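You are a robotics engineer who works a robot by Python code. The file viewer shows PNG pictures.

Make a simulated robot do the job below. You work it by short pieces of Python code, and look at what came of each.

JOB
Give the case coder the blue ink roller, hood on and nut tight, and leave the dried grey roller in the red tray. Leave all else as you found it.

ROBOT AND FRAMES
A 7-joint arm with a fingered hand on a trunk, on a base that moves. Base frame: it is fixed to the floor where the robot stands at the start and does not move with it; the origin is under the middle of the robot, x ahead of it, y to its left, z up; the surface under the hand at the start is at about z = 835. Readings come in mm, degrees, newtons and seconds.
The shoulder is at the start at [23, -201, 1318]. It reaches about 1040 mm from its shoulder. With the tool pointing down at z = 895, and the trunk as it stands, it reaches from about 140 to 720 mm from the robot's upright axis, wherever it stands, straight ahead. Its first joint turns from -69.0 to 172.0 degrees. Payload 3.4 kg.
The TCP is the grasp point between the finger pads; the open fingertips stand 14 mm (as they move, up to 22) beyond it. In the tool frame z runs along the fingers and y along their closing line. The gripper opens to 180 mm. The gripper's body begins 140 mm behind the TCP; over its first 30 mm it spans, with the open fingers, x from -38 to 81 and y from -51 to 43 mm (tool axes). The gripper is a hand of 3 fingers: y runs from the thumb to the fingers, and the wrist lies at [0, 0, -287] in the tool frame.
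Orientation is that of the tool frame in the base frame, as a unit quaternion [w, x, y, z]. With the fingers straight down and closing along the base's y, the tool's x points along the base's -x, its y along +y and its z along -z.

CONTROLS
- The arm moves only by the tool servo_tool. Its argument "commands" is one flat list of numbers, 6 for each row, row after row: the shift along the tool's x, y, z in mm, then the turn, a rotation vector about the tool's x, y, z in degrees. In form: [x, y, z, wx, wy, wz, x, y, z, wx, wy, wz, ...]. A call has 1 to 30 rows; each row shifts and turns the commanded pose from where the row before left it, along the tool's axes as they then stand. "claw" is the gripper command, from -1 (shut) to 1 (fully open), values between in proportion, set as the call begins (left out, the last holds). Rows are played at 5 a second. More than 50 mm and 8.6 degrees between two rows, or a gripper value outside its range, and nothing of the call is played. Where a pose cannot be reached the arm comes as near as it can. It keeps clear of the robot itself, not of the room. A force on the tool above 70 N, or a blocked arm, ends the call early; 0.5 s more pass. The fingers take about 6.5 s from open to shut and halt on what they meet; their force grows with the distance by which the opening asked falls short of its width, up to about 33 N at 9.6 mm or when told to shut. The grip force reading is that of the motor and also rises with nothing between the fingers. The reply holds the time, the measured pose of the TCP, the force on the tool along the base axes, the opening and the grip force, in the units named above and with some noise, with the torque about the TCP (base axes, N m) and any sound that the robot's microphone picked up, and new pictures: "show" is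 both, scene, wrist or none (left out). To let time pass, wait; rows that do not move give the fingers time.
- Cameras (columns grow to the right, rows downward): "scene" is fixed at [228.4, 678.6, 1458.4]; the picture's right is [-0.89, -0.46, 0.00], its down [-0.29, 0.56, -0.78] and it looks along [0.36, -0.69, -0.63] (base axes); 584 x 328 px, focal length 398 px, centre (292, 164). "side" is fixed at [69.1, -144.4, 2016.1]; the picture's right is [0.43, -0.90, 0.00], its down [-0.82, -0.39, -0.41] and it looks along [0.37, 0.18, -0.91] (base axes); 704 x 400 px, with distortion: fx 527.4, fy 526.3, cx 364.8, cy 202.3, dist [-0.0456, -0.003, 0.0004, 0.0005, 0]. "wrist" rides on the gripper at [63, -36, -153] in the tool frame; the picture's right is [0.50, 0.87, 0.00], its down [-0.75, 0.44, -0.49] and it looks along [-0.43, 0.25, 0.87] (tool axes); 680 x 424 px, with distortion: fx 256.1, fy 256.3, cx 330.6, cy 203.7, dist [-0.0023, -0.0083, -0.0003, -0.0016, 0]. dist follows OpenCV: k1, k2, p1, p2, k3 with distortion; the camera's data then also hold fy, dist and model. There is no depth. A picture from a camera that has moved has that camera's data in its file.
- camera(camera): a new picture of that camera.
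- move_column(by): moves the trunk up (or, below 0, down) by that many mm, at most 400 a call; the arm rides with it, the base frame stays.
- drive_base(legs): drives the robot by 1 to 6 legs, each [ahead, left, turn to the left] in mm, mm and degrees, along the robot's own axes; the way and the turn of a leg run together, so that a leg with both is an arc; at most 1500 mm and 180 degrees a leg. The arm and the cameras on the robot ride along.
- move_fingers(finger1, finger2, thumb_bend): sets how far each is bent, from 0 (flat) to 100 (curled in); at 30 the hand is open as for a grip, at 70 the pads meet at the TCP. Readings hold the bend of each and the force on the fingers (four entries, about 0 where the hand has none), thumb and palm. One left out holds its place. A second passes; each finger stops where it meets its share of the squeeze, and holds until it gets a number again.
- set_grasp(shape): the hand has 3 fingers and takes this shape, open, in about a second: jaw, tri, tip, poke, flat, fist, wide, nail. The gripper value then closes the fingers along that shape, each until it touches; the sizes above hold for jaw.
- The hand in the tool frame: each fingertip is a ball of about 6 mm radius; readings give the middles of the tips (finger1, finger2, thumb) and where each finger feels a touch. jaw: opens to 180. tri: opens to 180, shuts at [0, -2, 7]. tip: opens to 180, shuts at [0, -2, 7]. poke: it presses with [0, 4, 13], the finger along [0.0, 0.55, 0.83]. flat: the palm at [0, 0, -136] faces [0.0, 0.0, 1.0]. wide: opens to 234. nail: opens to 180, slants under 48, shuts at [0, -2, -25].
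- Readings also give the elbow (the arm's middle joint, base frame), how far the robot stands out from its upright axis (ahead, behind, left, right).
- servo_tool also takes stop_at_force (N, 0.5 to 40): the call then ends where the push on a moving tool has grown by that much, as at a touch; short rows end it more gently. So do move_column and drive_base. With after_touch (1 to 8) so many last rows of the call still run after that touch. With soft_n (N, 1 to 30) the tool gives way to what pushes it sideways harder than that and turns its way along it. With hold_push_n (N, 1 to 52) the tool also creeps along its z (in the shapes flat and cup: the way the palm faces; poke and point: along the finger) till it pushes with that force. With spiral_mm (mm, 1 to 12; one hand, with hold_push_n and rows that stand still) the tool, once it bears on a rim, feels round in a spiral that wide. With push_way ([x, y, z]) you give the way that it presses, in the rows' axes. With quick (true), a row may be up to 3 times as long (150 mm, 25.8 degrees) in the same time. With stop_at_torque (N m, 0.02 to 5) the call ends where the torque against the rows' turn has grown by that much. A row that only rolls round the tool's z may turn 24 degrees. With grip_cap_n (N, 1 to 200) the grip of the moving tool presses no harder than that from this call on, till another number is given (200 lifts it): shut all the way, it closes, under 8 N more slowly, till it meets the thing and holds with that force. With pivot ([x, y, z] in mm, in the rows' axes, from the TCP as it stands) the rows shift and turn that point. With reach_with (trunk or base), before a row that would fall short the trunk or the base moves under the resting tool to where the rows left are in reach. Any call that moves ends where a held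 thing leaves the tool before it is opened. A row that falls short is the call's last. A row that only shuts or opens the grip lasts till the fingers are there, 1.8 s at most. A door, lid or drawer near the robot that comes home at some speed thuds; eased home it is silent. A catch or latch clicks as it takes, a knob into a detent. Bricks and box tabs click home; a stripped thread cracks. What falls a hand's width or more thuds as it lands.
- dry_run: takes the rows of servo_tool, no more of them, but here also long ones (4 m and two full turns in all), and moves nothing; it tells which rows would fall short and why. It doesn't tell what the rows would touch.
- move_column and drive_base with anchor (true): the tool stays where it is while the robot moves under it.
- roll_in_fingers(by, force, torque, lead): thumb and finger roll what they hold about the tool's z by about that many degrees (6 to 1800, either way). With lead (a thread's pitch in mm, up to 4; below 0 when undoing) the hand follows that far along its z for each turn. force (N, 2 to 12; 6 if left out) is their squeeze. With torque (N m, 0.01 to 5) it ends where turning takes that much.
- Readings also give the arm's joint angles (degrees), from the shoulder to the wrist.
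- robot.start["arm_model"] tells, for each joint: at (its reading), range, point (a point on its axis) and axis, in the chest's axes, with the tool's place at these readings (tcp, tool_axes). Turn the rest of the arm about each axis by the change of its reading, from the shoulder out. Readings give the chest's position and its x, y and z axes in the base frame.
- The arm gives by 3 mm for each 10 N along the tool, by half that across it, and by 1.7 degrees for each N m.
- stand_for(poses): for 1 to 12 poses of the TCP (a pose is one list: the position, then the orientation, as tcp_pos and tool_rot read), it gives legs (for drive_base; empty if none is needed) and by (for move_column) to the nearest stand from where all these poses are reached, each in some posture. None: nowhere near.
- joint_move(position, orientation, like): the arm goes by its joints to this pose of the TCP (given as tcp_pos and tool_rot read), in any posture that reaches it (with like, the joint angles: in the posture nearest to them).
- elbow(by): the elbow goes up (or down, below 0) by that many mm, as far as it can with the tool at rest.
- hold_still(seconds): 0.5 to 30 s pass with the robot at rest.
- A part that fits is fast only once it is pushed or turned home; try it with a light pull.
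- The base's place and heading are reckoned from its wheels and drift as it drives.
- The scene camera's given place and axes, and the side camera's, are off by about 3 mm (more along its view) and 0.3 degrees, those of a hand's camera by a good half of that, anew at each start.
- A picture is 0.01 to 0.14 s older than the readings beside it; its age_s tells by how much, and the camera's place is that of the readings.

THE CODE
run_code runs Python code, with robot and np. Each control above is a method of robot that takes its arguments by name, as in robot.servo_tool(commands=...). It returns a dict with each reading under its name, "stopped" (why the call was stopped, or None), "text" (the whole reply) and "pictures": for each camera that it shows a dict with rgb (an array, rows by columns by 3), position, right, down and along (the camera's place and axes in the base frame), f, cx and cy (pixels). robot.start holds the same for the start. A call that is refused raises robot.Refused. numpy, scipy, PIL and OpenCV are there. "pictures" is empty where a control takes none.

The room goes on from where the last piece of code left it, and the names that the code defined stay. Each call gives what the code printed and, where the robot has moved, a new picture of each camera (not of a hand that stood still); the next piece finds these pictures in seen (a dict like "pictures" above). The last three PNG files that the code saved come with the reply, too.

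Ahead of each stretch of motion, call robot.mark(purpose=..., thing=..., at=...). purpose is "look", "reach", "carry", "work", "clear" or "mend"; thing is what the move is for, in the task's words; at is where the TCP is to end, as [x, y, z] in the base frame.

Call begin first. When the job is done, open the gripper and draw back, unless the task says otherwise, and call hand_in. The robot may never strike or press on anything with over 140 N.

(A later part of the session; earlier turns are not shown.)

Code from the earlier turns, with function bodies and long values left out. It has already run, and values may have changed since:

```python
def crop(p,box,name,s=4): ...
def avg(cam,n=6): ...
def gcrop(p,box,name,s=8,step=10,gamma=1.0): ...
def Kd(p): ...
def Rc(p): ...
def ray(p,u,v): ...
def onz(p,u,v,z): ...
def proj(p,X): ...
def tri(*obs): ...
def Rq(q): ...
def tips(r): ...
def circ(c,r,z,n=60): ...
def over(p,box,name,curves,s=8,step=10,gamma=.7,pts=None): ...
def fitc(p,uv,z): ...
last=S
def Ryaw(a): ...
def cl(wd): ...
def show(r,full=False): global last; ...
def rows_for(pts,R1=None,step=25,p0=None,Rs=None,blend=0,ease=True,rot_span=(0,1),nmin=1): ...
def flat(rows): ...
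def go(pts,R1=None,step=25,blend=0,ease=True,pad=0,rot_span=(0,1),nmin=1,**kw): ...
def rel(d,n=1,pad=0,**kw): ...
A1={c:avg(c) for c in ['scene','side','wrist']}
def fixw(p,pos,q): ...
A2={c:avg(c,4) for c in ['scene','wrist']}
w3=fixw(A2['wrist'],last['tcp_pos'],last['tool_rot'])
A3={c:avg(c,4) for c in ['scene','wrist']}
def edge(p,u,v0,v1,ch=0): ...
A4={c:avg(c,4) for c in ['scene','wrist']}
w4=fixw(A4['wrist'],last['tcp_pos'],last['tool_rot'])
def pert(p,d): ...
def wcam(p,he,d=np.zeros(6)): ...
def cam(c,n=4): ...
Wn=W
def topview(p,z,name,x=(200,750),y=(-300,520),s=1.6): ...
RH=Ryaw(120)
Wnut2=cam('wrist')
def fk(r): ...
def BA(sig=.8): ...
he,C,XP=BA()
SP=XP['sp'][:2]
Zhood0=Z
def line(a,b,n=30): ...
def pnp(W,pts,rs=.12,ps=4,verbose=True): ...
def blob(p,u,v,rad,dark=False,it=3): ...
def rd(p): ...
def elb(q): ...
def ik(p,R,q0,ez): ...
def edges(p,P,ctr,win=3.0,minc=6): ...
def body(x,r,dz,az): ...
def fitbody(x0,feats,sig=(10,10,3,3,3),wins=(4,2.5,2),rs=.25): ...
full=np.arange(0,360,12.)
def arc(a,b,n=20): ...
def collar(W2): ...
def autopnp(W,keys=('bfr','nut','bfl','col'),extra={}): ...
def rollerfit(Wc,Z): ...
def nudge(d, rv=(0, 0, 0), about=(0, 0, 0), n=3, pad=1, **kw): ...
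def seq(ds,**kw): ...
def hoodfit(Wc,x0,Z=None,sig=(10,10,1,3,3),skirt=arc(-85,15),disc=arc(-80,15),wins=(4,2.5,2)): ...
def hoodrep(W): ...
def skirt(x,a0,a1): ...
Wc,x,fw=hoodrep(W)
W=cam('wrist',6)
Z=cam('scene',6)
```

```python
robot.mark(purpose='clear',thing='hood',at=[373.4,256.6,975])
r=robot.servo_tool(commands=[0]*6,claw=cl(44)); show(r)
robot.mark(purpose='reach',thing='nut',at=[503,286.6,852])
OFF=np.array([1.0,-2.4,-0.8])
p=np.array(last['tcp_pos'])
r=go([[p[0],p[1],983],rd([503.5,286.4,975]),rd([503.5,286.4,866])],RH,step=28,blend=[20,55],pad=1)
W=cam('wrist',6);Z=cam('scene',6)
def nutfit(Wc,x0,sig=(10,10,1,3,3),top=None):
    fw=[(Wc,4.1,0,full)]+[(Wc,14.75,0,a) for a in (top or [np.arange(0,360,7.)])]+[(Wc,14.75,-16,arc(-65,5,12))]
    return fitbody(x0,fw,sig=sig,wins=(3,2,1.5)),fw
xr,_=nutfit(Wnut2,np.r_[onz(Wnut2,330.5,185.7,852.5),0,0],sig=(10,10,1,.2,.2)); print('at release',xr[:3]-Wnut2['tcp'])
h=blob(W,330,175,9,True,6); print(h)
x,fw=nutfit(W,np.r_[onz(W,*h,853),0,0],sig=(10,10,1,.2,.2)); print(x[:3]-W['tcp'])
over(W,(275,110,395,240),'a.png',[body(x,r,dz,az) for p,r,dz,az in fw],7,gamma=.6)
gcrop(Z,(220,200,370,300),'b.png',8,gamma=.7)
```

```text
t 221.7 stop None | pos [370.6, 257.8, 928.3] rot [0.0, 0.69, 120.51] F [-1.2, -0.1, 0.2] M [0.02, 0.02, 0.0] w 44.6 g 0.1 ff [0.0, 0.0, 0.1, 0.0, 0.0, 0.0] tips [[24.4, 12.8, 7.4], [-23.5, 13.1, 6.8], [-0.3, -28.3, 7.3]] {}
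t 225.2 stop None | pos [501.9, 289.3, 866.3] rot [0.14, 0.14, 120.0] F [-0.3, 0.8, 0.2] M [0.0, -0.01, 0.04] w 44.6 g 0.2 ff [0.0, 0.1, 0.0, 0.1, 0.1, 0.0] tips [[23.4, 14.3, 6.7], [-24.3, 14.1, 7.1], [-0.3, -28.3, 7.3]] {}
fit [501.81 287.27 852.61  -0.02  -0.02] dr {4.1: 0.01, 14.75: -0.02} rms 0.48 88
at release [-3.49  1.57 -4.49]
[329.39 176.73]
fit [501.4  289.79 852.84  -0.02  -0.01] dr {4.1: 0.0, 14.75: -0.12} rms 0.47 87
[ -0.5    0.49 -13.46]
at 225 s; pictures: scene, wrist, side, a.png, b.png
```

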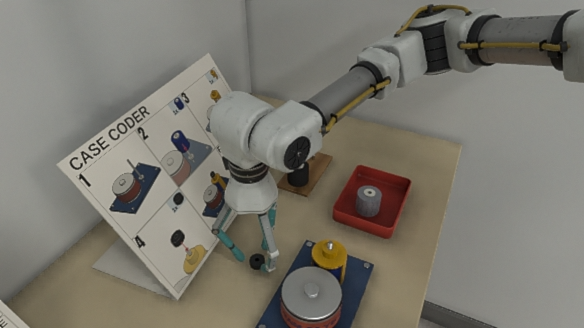

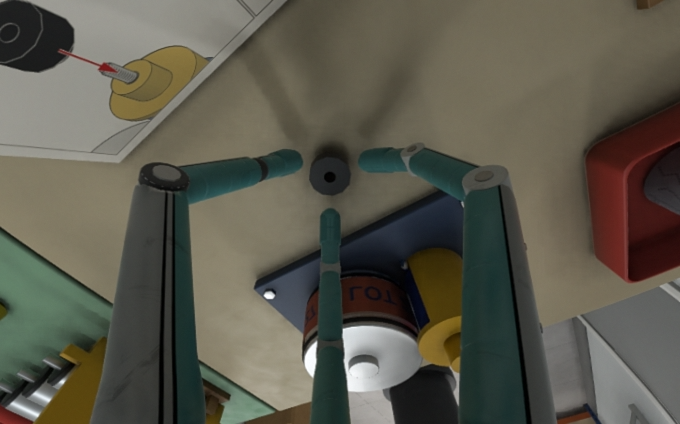

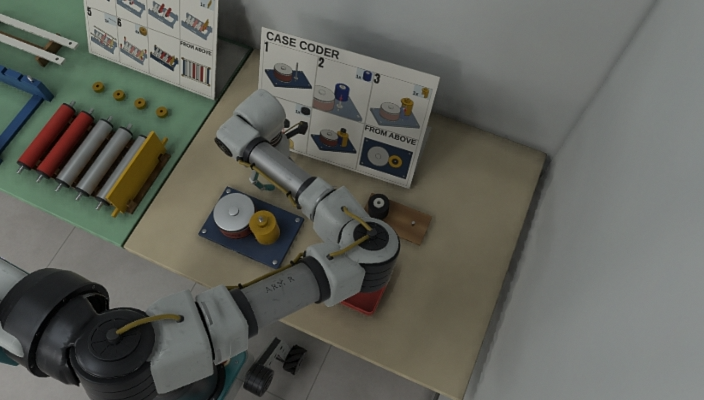

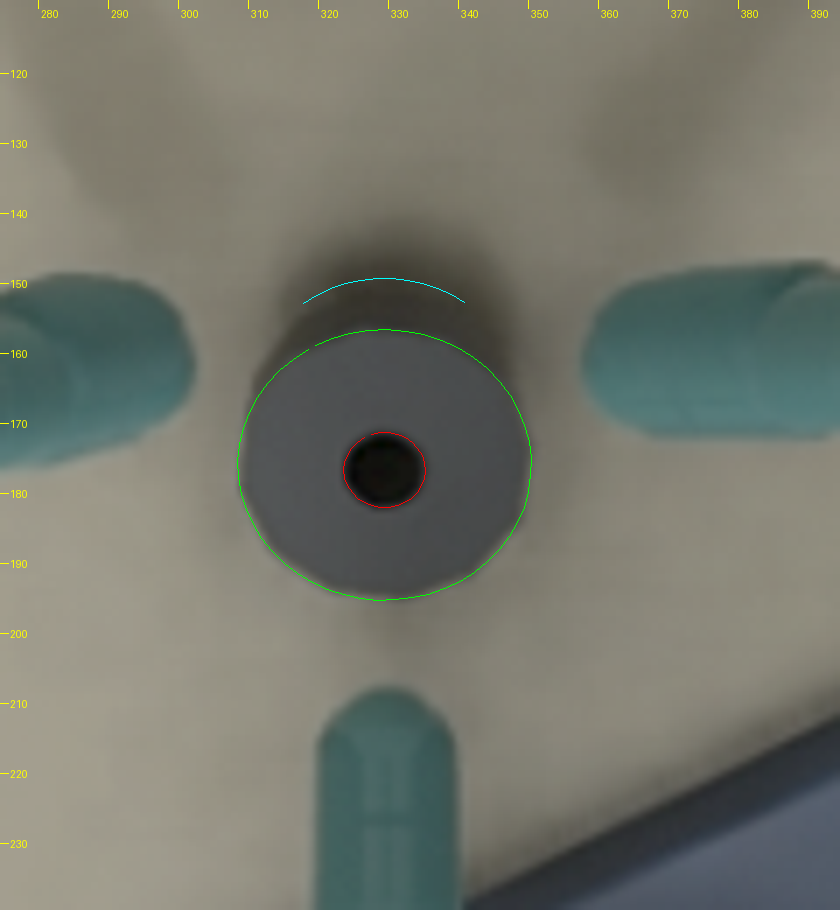

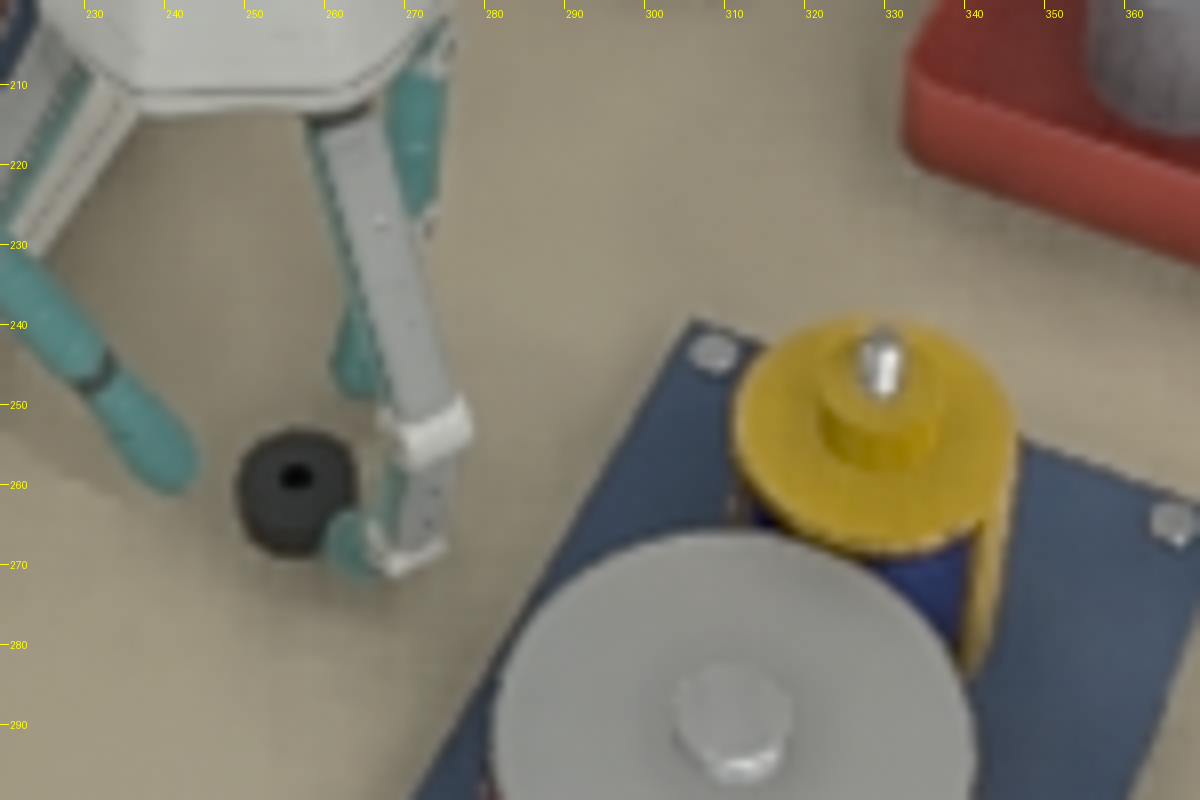

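```python
r=rel([-.2,.2,-13.5],n=4,pad=1,claw=cl(37),stop_at_force=3)
W=cam('wrist',4); h=blob(W,330,185,9,True,6); print(h)
x,fw=nutfit(W,np.r_[onz(W,*h,W['tcp'][2]),0,0],sig=(10,10,1,.2,.2)); e=x[:3]-W['tcp']; print(e)
if np.linalg.norm(e[:2])<2.2 and r['stopped'] is None:
    r=robot.servo_tool(commands=[0]*6*4,claw=-1,grip_cap_n=10); show(r)
    W=cam('wrist',4); Z=cam('scene',4); h=blob(W,330,185,9,True,6); print(h)
    gcrop(Z,(220,220,300,300),'b.png',10,gamma=.7)
gcrop(W,(275,110,395,240),'a.png',7,gamma=.6)
```

```text
t 226.6 stop None | pos [503.7, 290.7, 851.8] rot [0.14, 0.14, 120.0] F [-0.4, -0.9, -0.3] M [0.0, 0.0, 0.03] w 37.2 g 0.1 ff [0.0, 0.1, 0.0, 0.0, 0.1, 0.0] tips [[22.1, 13.1, 7.2], [-21.9, 13.5, 7.0], [-0.1, -25.3, 7.3]] {}
[330.69 184.76]
fit [502.86 290.41 851.85   0.     0.02] dr {4.1: 0.04, 14.75: 0.02} rms 0.52 86
[-0.84 -0.29  0.05]
t 228.8 stop None | pos [501.4, 289.6, 852.6] rot [0.14, 0.14, 120.0] F [-0.1, 0.3, 0.2] M [-0.01, 0.03, -0.03] w 25.7 g 7.3 ff [6.3, 7.2, 0.0, 0.1, 6.1, 0.1] tips [[14.7, 9.3, 6.7], [-16.9, 9.1, 7.1], [-0.1, -17.9, 5.8]] {'touch': [[10.2, 7.7, 6.4], [-12.7, 6.7, 6.8], [-0.7, -14.5, 7.4]]}
[330.03 188.35]
at 229 s; pictures: scene, wrist, side, b.png, a.png
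```

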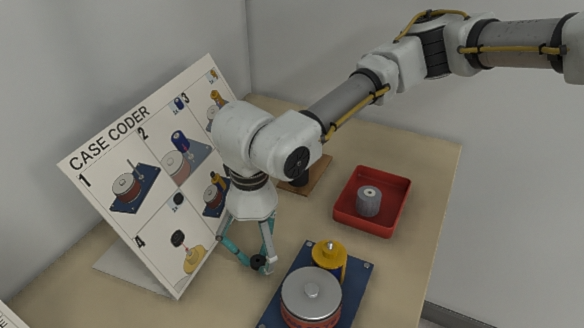

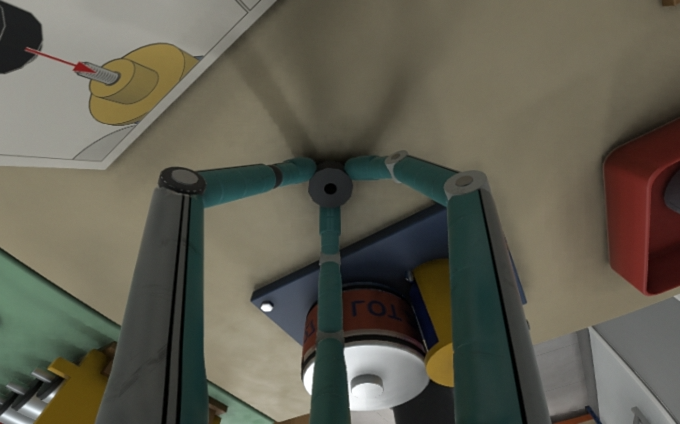

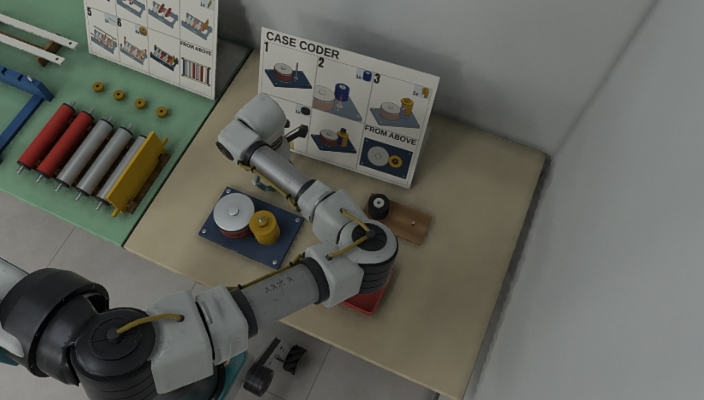

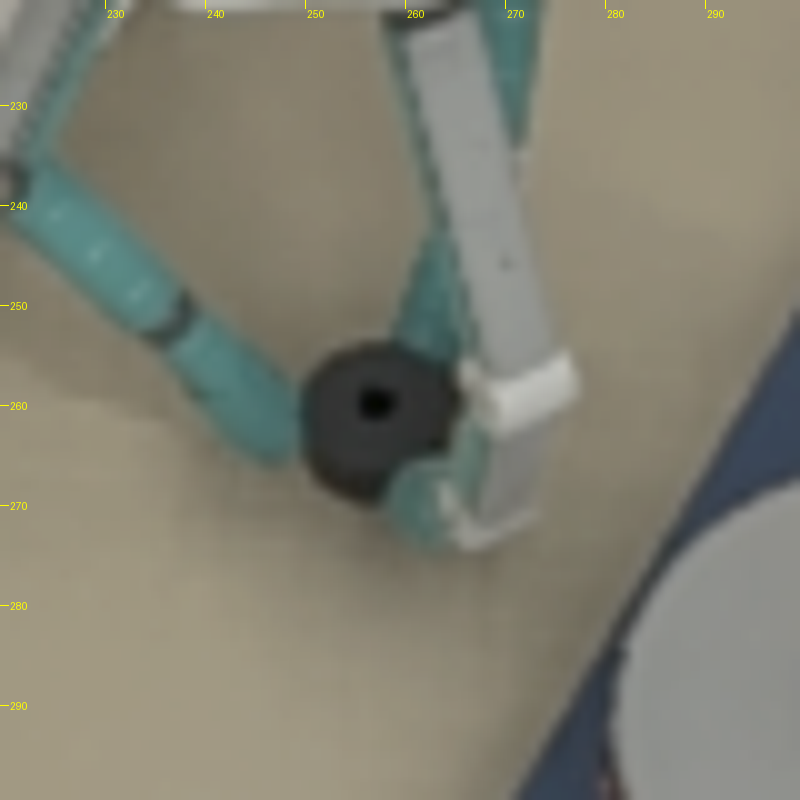

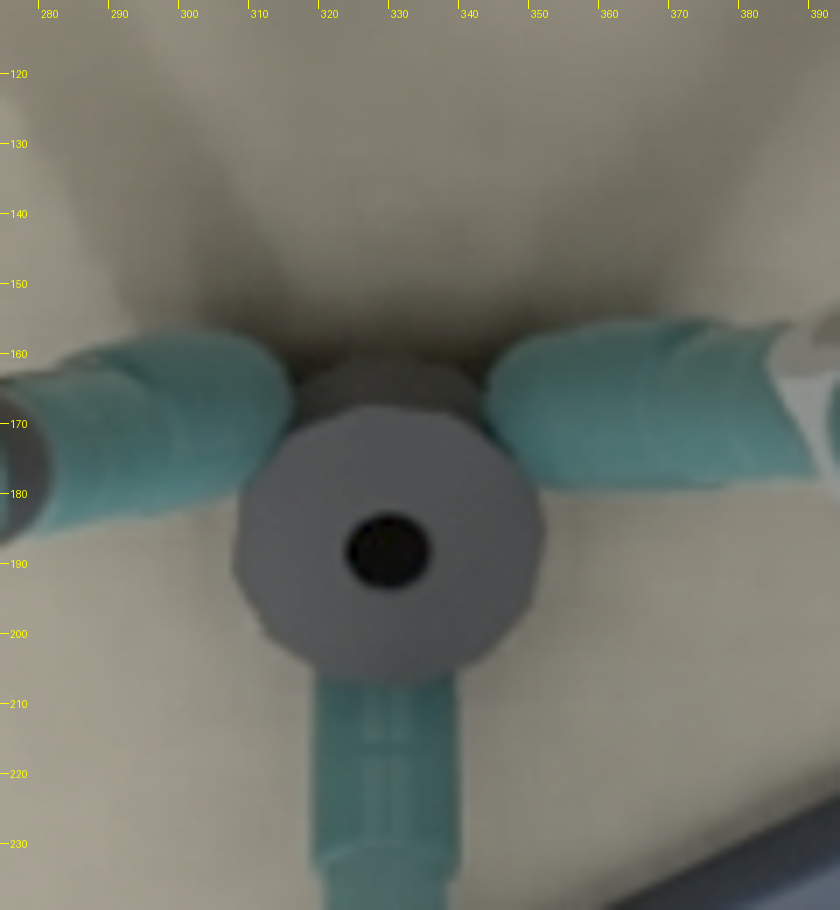

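```python
robot.mark(purpose='carry',thing='nut',at=[375,256,951])
p=np.array(last['tcp_pos'])
r=go([[p[0],p[1],982],rd([376,255.2,992]),rd([376,255.2,968])],RH,step=26,blend=[55,18],pad=1)
def nutrep():
    global W,Z,Wc,xn
    W=cam('wrist',8);Z=cam('scene',8)
    Wc=autopnp(W,('bfr','nut','bfl'))
    h=blob(W,330,187,9,True,6); x0=np.r_[onz(Wc,*h,Wc['true'][2]),0,0]
    u,v=proj(Z,x0[:3])[0]; hz=blob(Z,u,v,3.5,True,5); print('holes',h,hz,tri((Wc,*h),(Z,*hz)))
    xn,fw=nutfit(Wc,x0,top=[arc(-70,10,14),arc(50,120,12),arc(180,250,12)])
    print('top-tcp',xn[:3]-Wc['true'],'bottom err',body(xn,0,-16,[0])[0]-XP['sp'])
    over(Wc,(285,130,375,220),'a.png',[body(xn,r,dz,az) for p,r,dz,az in fw]+[circ(SP,13,927.5)],10,gamma=.6)
    over(Z,(305,215,355,270),'b.png',[body(xn,14.75,0,full),body(xn,14.75,-16,arc(20,200)),line(XP['sp']-[0,0,20],XP['sp']+[0,0,30])],16,gamma=.6)
nutrep()
```

```text
t 232.2 stop None | pos [376.7, 257.1, 969.7] rot [0.14, 0.14, 120.0] F [-0.3, -0.3, 1.1] M [-0.02, -0.01, -0.01] w 25.7 g 7.0 ff [6.5, 7.4, 0.1, 0.0, 5.8, 0.1] tips [[14.7, 9.3, 6.7], [-16.9, 9.1, 7.1], [0.0, -17.4, 5.8]] {'touch': [[11.2, 8.3, 6.9], [-12.7, 8.6, 6.8], [-1.2, -14.5, 7.2]]}
code29:15: RuntimeWarning: divide by zero encountered in divide
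  wgt=np.clip((g-bg)/(fg-bg)*2-.5,0,1)*(d<=rad); u=(wgt*xx).sum()/wgt.sum(); v=(wgt*yy).sum()/wgt.sum()
code29:15: RuntimeWarning: invalid value encountered in divide
  wgt=np.clip((g-bg)/(fg-bg)*2-.5,0,1)*(d<=rad); u=(wgt*xx).sum()/wgt.sum(); v=(wgt*yy).sum()/wgt.sum()
numpy/_core/fromnumeric.py:3860: RuntimeWarning: Mean of empty slice.
  return _methods._mean(a, axis=axis, dtype=dtype,
numpy/_core/_methods.py:144: RuntimeWarning: invalid value encountered in scalar divide
  ret = ret.dtype.type(ret / rcount)
Traceback (most recent call last):
  File "code49", line 15, in <module>
    nutrep()
    ~~~~~~^^
  File "code49", line 8, in nutrep
    Wc=autopnp(W,('bfr','nut','bfl'))
  File "code37", line 37, in autopnp
    elif k=='nut': pts[k]=blob(W,u,v,7*sc_,True,5)
                          ~~~~^^^^^^^^^^^^^^^^^^^^
  File "code29", line 14, in blob
    d=np.hypot(xx-u,yy-v); bg=np.median(g[(d>rad)&(d<rad+1.5)]); fg=np.percentile(g[d<rad*.45],25)
                                                                    ~~~~~~~~~~~~~^^^^^^^^^^^^^^^^^
IndexError: index -1 is out of bounds for axis 0 with size 0
at 232 s; pictures: scene, wrist, side
```

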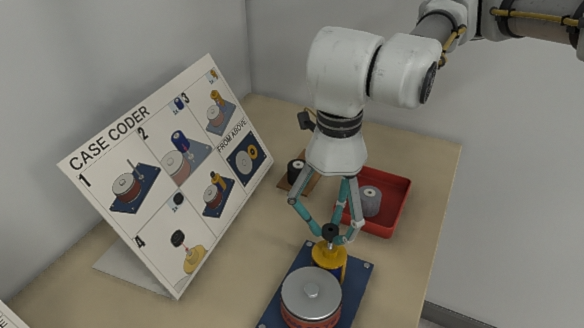

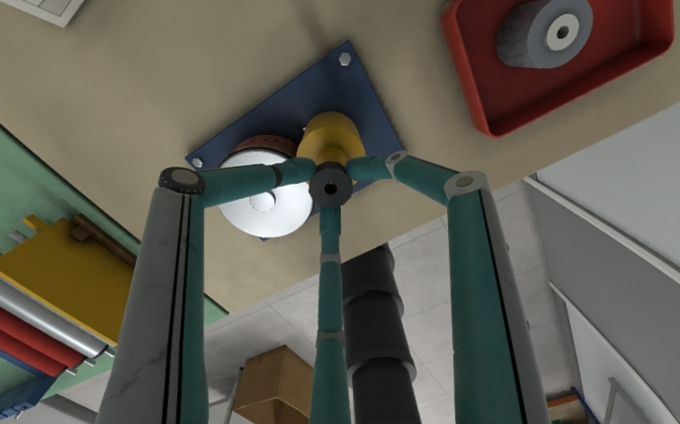

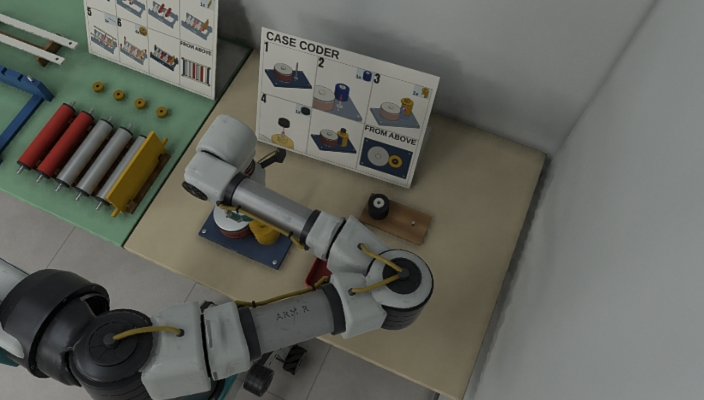

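```python
XP['disc']=np.r_[SP,913.5]
def nutrep():
    global W,Z,Wc,xn
    W=cam('wrist',8);Z=cam('scene',8)
    Wc=autopnp(W,('bfr','bfl'))
    h=blob(W,330,187,9,True,6); x0=np.r_[onz(Wc,*h,Wc['true'][2]),0,0]
    u,v=proj(Z,x0[:3])[0]; hz=blob(Z,u,v,3.5,True,5); print('holes',h,hz,tri((Wc,*h),(Z,*hz)))
    xn,fw=nutfit(Wc,x0,top=[arc(-70,10,14),arc(50,120,12),arc(180,250,12)])
    print('top-tcp',xn[:3]-Wc['true'],'bottom err',body(xn,0,-16,[0])[0]-XP['sp'])
    over(Wc,(280,105,380,220),'a.png',[body(xn,r,dz,az) for p,r,dz,az in fw]+[circ(SP,13,927.5),circ(SP,29.8,913.5),circ(SP,29.3,846)],9,gamma=.6)
    over(Z,(305,215,355,270),'b.png',[body(xn,14.75,0,full),body(xn,14.75,-16,arc(20,200)),line(XP['sp']-[0,0,20],XP['sp']+[0,0,30])],16,gamma=.6)
nutrep()
```

```text
{'bfr': [344.46, 58.89], 'bfl': [195.69, 163.63]}
pnp d [ 1.17 -2.23 -2.32 -0.11  0.03 -0.19] true tcp [377.87 254.87 967.38] res [-0.2  0.2  0.3 -0.5]
holes [330.27 188.65] [330.09 228.95] (array([375.52, 255.38, 970.09]), [0.4, 0.4])
fit [374.55 256.43 966.88   2.03   3.34] dr {4.1: -0.04, 14.75: -0.24} rms 0.58 84
top-tcp [-3.32  1.55 -0.51] bottom err [0.24 0.42 7.83]
at 232 s; pictures: a.png, b.png
```

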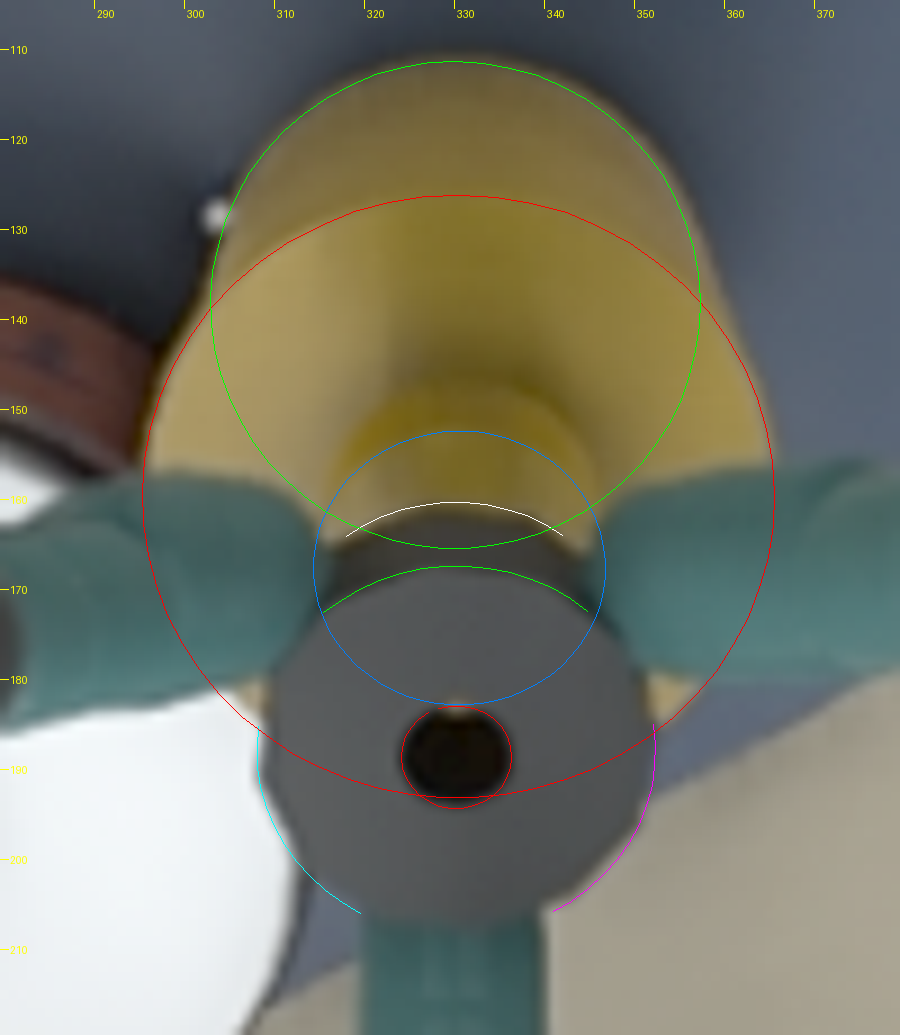

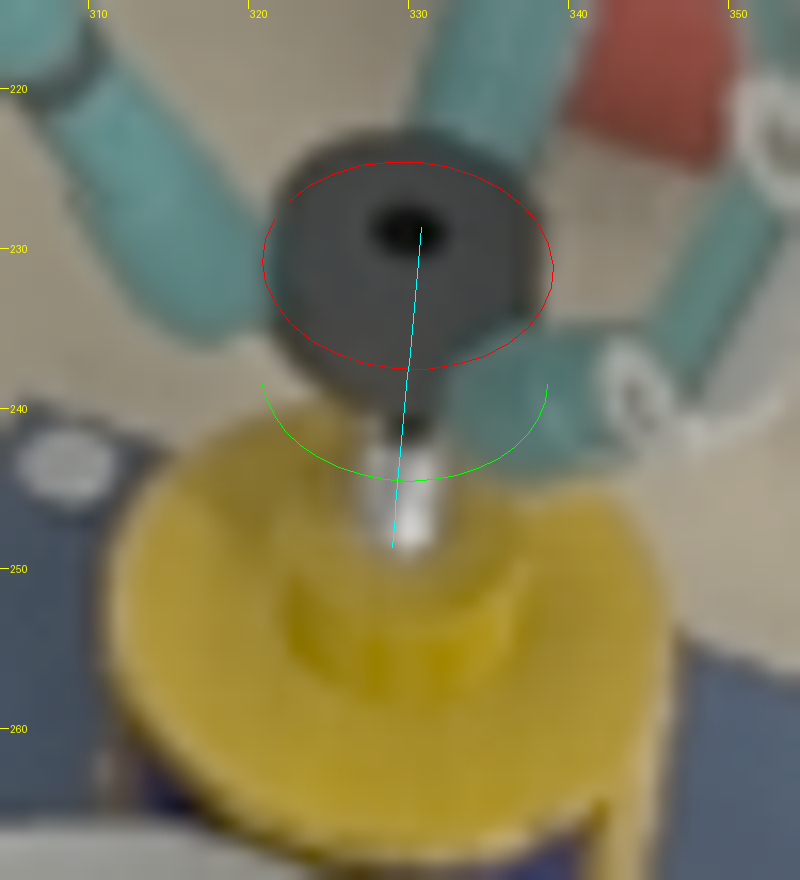

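```python
def prof(p,u0,u1,v0,v1):
    a=p['rgb'][v0:v1,u0:u1].astype(float).mean(1); g=np.linalg.norm(np.diff(a,axis=0),axis=1); print([(v0+i+.5,int(x)) for i,x in enumerate(g) if x>2.5])
prof(w3,325,333,155,210); prof(w4,327,335,152,208); prof(Wn,326,334,155,212); prof(W,326,335,156,212)
# thickness from on-thread views
for nm,az,z in (('w3',210,943.5),('w4',19,949)):
    c=C[nm]
    for t in (14,15,16):
        print(nm,t,end=' '); fitbody(np.r_[SP,z,0,0],[(c,14.6,0,arc(az-35,az+35,14)),(c,14.6,0,arc(az+80,az+150,12)),(c,14.6,0,arc(az+210,az+280,12)),(c,14.6,-t,arc(az-35,az+35,14))],sig=(.5,.5,3,5,5),wins=(3,2,1.5))
for t in (14,15,16):
    fw=[(Wc,4.1,0,full)]+[(Wc,14.6,0,a) for a in [arc(-65,5,14),arc(50,120,12),arc(180,250,12)]]+[(Wc,14.6,-t,arc(-65,5,14))]
    fz=[(Z,4.1,0,full),(Z,14.6,0,arc(190,260,10)),(Z,14.6,0,arc(290,360,10)),(Z,14.6,-t,arc(45,100,10))]
    x=fitbody([375.5,255.4,970,0,0],fw+fz,sig=(5,5,5,5,5),wins=(2,1.5,1.5)); print(t,body(x,0,-t,[0])[0]-XP['sp'])
over(Z,(305,215,355,270),'b.png',[body(x,r,dz,az) for p,r,dz,az in fz]+[line(XP['sp']-[0,0,20],XP['sp']+[0,0,30])],16,gamma=.6)
```

```text
[(155.5, 5), (156.5, 5), (157.5, 10), (158.5, 23), (159.5, 43), (160.5, 20), (161.5, 7), (162.5, 2), (165.5, 3), (180.5, 3), (181.5, 34), (182.5, 27), (183.5, 7), (187.5, 6), (188.5, 22), (189.5, 45), (190.5, 30), (191.5, 11), (192.5, 23), (193.5, 8), (204.5, 2), (205.5, 11), (206.5, 17), (207.5, 8), (208.5, 3)]
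[(153.5, 3), (154.5, 16), (155.5, 27), (156.5, 10), (157.5, 7), (158.5, 4), (162.5, 6), (163.5, 16), (164.5, 4), (182.5, 4), (183.5, 16), (184.5, 35), (185.5, 10), (189.5, 18), (190.5, 29), (191.5, 13), (204.5, 15), (205.5, 17), (206.5, 4)]
[(155.5, 8), (156.5, 3), (159.5, 5), (160.5, 17), (161.5, 17), (162.5, 6), (167.5, 13), (168.5, 13), (181.5, 4), (182.5, 26), (183.5, 38), (184.5, 50), (185.5, 10), (186.5, 2), (192.5, 2), (193.5, 24), (194.5, 32), (195.5, 7), (206.5, 2), (207.5, 6), (208.5, 6), (209.5, 4), (210.5, 3)]
[(158.5, 2), (159.5, 6), (160.5, 24), (161.5, 22), (162.5, 6), (163.5, 2), (167.5, 14), (168.5, 13), (181.5, 3), (182.5, 4), (183.5, 47), (184.5, 22), (192.5, 13), (193.5, 30), (194.5, 17), (206.5, 4), (207.5, 4), (208.5, 4), (209.5, 3), (210.5, 2)]
w3 14 fit [373.57 256.64 945.01   2.12  -2.03] dr {14.6: -0.09} rms 0.58 47
w3 15 fit [373.6  256.66 944.97   2.55  -3.11] dr {14.6: -0.13} rms 0.63 47
w3 16 fit [373.61 256.67 945.03   2.79  -4.11] dr {14.6: -0.16} rms 0.6 46
w4 14 fit [373.43 256.47 950.41  -0.15  -1.59] dr {14.6: 0.0} rms 0.62 56
w4 15 fit [373.35 256.45 950.34  -0.5   -0.49] dr {14.6: -0.05} rms 0.56 56
w4 16 fit [373.29 256.44 950.28  -0.89   0.51] dr {14.6: -0.09} rms 0.52 56
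fit [375.94 255.52 970.28   0.83   1.92] dr {4.1: -0.13, 14.6: -0.31} rms 0.72 145
14 [ 2.1  -0.86 13.21]
fit [375.9  255.56 970.22   1.63   2.7 ] dr {4.1: -0.14, 14.6: -0.34} rms 0.65 138
15 [ 1.82 -0.59 12.16]
fit [375.89 255.57 970.23   2.09   3.62] dr {4.1: -0.15, 14.6: -0.37} rms 0.63 136
16 [ 1.51 -0.42 11.19]
at 232 s; pictures: b.png
```

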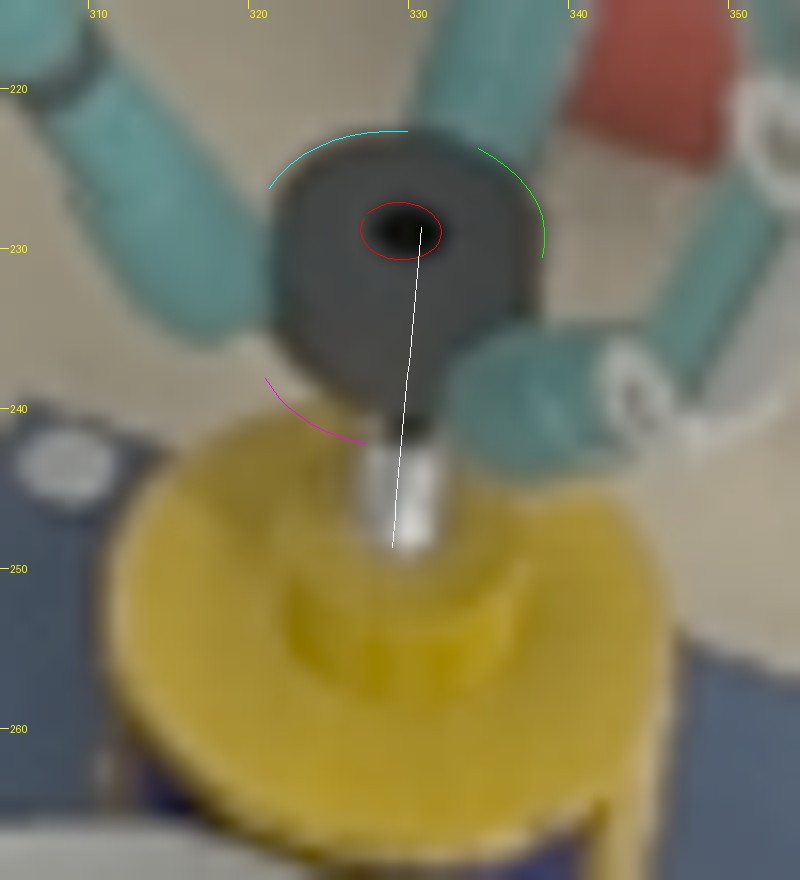

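```python
def nutrep():
    global W,Z,Wc,xn
    W=cam('wrist',8);Z=cam('scene',8)
    Wc=autopnp(W,('bfr','bfl') if last['tcp_pos'][2]>957 else ('bfr',))
    h=blob(W,330,188,9,True,6); x0=np.r_[onz(Wc,*h,Wc['true'][2]+2),0,0]
    u,v=proj(Z,x0[:3])[0]; hz=blob(Z,u,v,3.5,True,5); X,_=tri((Wc,*h),(Z,hz[0]-.3,hz[1])); print('holes',h,hz,X,_,'err',X-XP['sp']-[0,0,16])
    xn=np.r_[X,0,0]
    over(Wc,(280,105,380,220),'a.png',[body(xn,14.6,0,full),body(xn,14.6,-13.3,arc(-70,10))]+[circ(SP,13,927.5),circ(SP,29.8,913.5),circ(SP,29.3,846)],9,gamma=.6)
    over(Z,(305,215,355,270),'b.png',[body(xn,14.6,0,full),body(xn,14.6,-13.3,arc(20,200)),line(XP['sp']-[0,0,20],XP['sp']+[0,0,30])],16,gamma=.6)
r=nudge([-2.2,1.0,-8],n=3,pad=1)
nutrep()
```

```text
t 233.2 stop None | pos [373.3, 258.4, 961.4] rot [0.14, 0.14, 120.0] F [-0.4, 0.5, -0.2] M [0.01, 0.01, -0.02] w 26.5 g 7.7 ff [6.6, 7.7, 0.0, 0.0, 5.9, 0.0] tips [[15.6, 7.6, 7.2], [-15.6, 10.0, 6.4], [0.1, -17.9, 5.2]] {'touch': [[11.9, 7.1, 6.6], [-13.5, 8.4, 5.9], [-1.2, -14.0, 5.7]]}
{'bfr': [344.88, 55.43], 'bfl': [192.46, 163.3]}
pnp d [ 2.19 -2.25 -0.52 -0.05  0.01 -0.19] true tcp [375.49 256.15 960.88] res [-0.1  0.1  0.1 -0.2]
holes [330.39 187.9 ] [330.43 233.24] [373.63 256.9  962.41] [0.2, 0.2] err [0.26 0.32 3.33]
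at 233 s; pictures: scene, wrist, side, a.png, b.png
```

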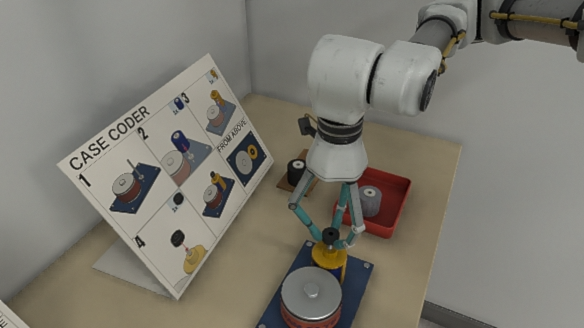

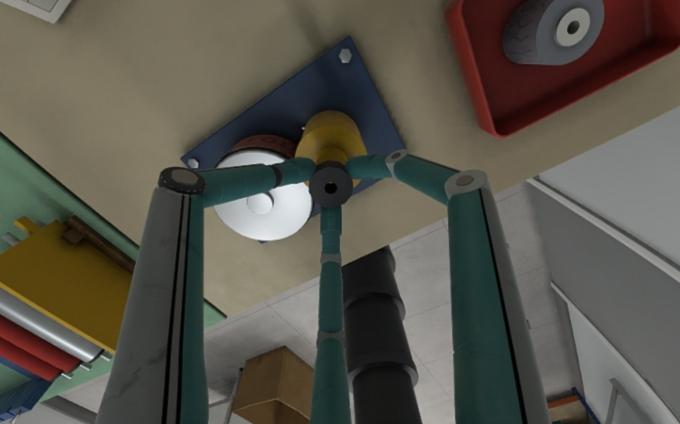

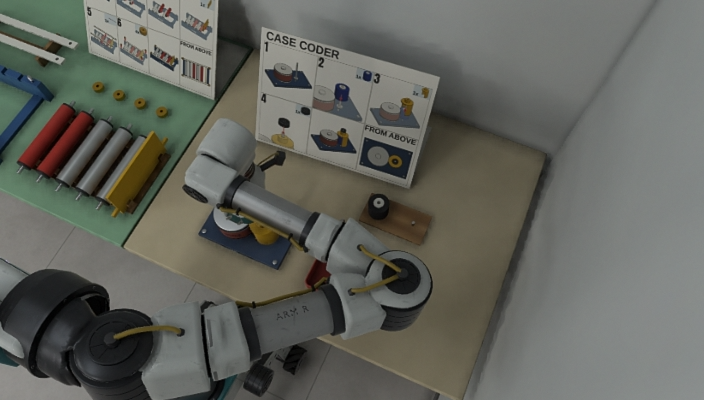

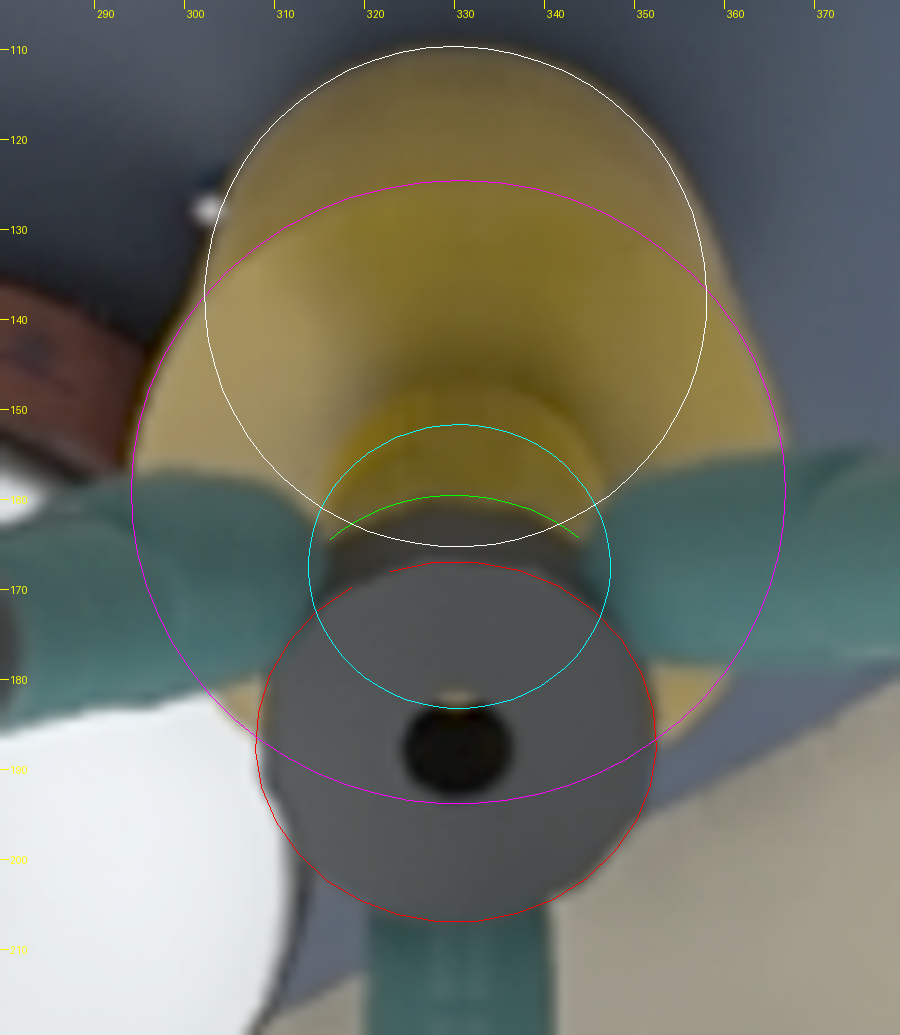

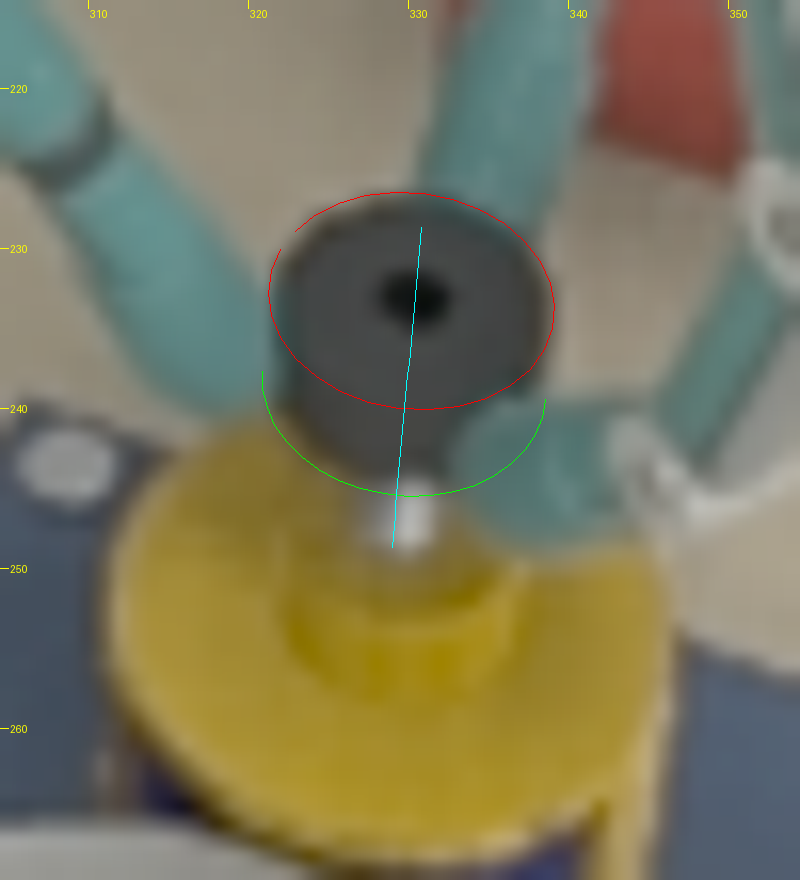

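```python
r=seq([[-.1,-.3,-1]]+[[0,0,-1]]*16,stop_at_force=3)
W=cam('wrist',6);Z=cam('scene',6)
gcrop(W,(275,110,395,240),'a.png',8,gamma=.6)
gcrop(Z,(290,210,370,290),'b.png',12,gamma=.7)
```

```text
t 236.7 stop stopped in row 15: the force on the tool changed by as much as was asked; the commanded pose now lies on the row's line, as far along as the tool got | pos [373.6, 258.1, 948.7] rot [0.14, 0.14, 120.0] F [0.3, 2.0, -1.6] M [-0.03, -0.02, -0.02] w 26.5 g 6.8 ff [5.6, 8.1, 0.0, 0.1, 6.1, 0.0] tips [[15.2, 9.1, 6.5], [-17.6, 9.1, 7.1], [-0.4, -17.7, 6.5]] {'touch': [[10.9, 7.5, 7.1], [-13.3, 7.1, 6.8], [-1.6, -14.6, 7.3]]}
at 237 s; pictures: scene, wrist, side, a.png, b.png
```

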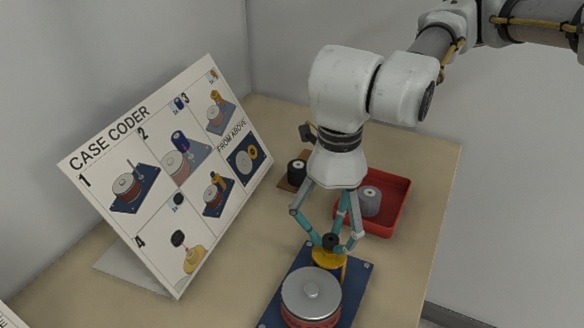

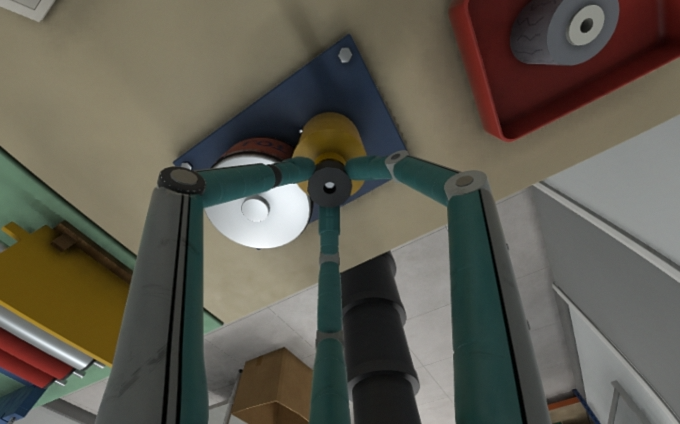

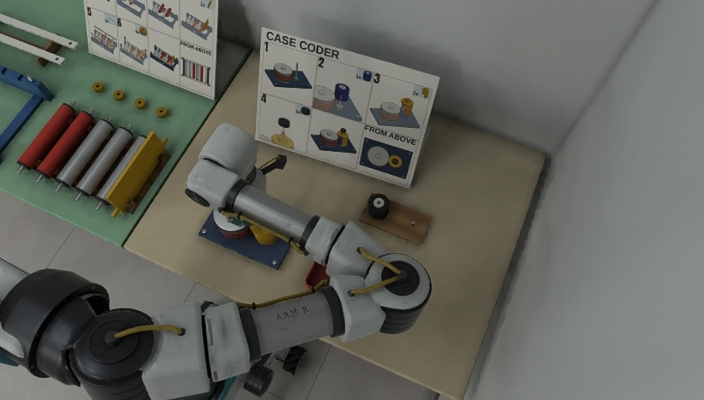

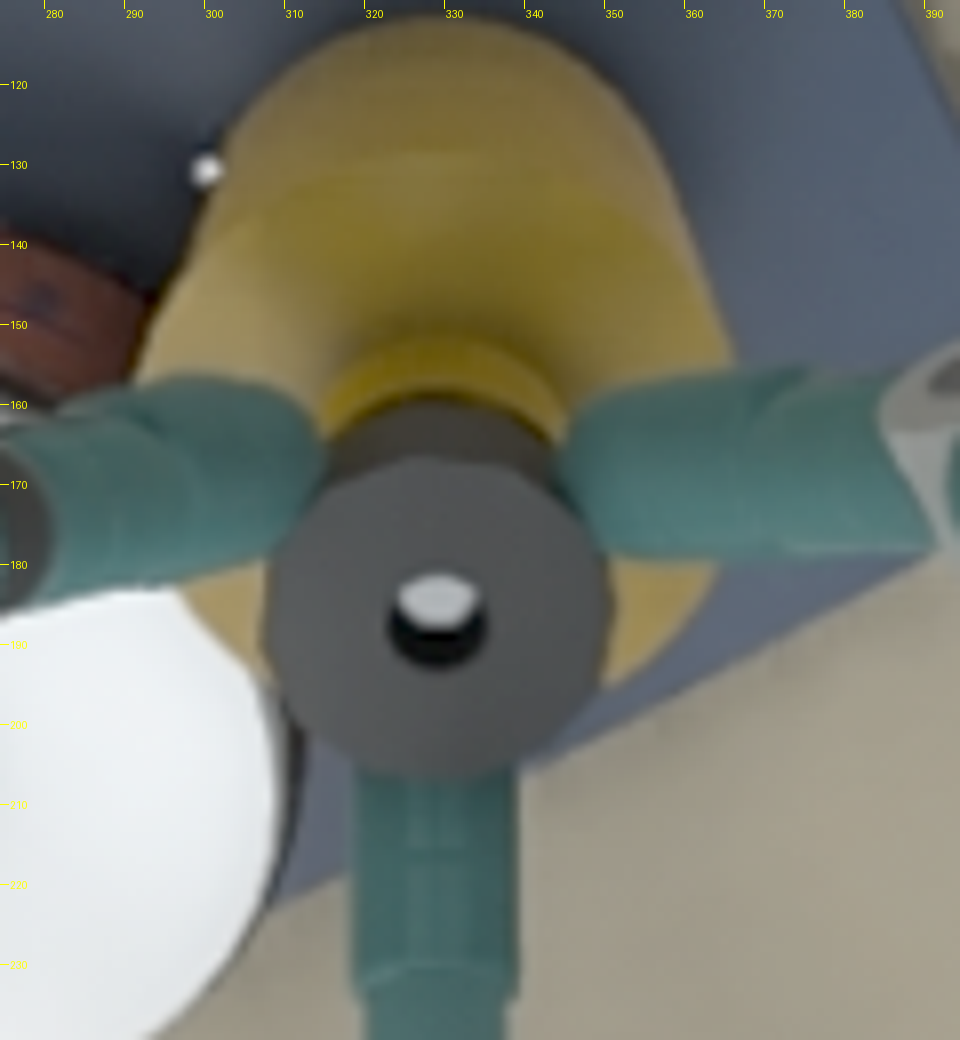

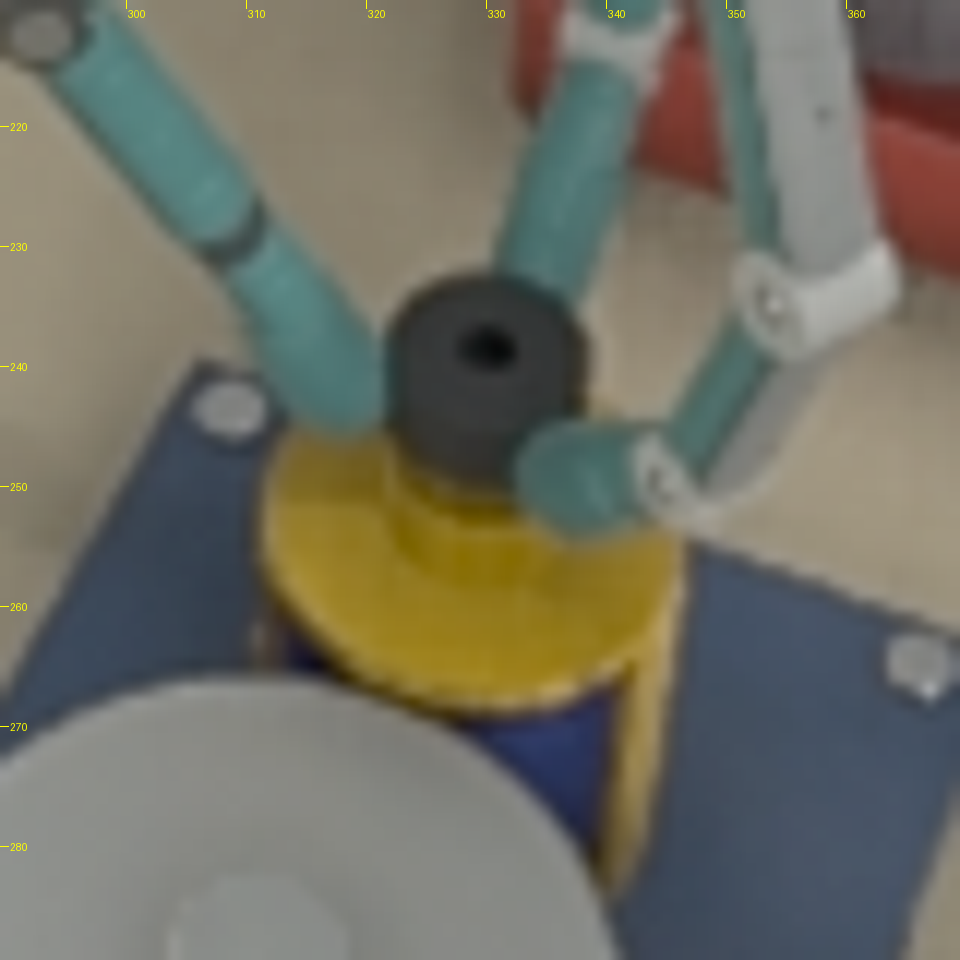

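```python
robot.mark(purpose='work',thing='nut',at=[373.5,257,943])
r=robot.roll_in_fingers(by=1800,force=8,lead=1.4,torque=0.3); show(r,True)
W=cam('wrist',6);Z=cam('scene',6)
for A in (A1['scene'],A2['scene'],A3['scene'],A4['scene'],Z): print(edge(A,328,230,240),edge(A,329,248,256))
gcrop(W,(275,110,395,240),'a.png',8,gamma=.6)
gcrop(Z,(290,210,370,290),'b.png',12,gamma=.7)
```

```text
t: 298.9
tcp_pos: [371.2, 258.5, 942.7]
tool_rot: [-0.011, 0.985, 0.173, 0.0]
ft_force: [-0.4, -0.8, -0.4]
mean force: [-0.06, -0.14, -0.2]
moment: [-0.02, -0.01, 0.0]
gripper_width: 35.4
gripper_force: 0.1
shape: tip
bend: [63.0, 62.0, 62.0]
finger forces: [0.0, 0.0, 0.0, 0.1, 0.1, 0.0]
fingertips: [[20.3, 11.1, 7.6], [-20.7, 12.3, 7.1], [0.2, -23.5, 7.4]]
joint angles: [39.0, 39.9, -52.4, 139.2, 63.5, -115.4, 149.8]
elbow: [217.4, -46.2, 1086.5]
trunk travel left (down, up): [-425.0, 117.0]
robot x, y, heading: [-14.6, 383.2, -0.2]
stands out: [457.0, 286.0, 254.0, 515.0]
chest position: [-5.0, 379.9, 1318.8]
chest axes: [[0.9999, -0.0061, -0.0109], [0.0061, 1.0, 0.0039], [0.0108, -0.004, 0.9999]]
fingers rolled: 1360.0
strokes: 8
[121. 121. 125. 124.  91.  42.  31.  32.  31.  24.] [ 31.  31.  32.  32.  45.  83. 118. 118.]
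[120. 120. 124. 124.  90.  40.  28.  31.  30.  25.] [ 28.  27.  28.  28.  39.  75. 110. 110.]
[119. 119. 125. 123.  59.  28.  32.  32.  30.  21.] [ 29.  30.  30.  34.  54.  79. 110. 108.]
[96. 92. 66. 32. 30. 33. 33. 31. 23. 23.] [ 27.  29.  52.  85.  88.  98. 121. 121.]
[ 96.  96.  98.  99.  99. 100. 103. 103. 104.  99.] [97. 96. 94. 91. 92. 65. 92. 89.]
at 299 s; pictures: scene, wrist, side, a.png, b.png
```

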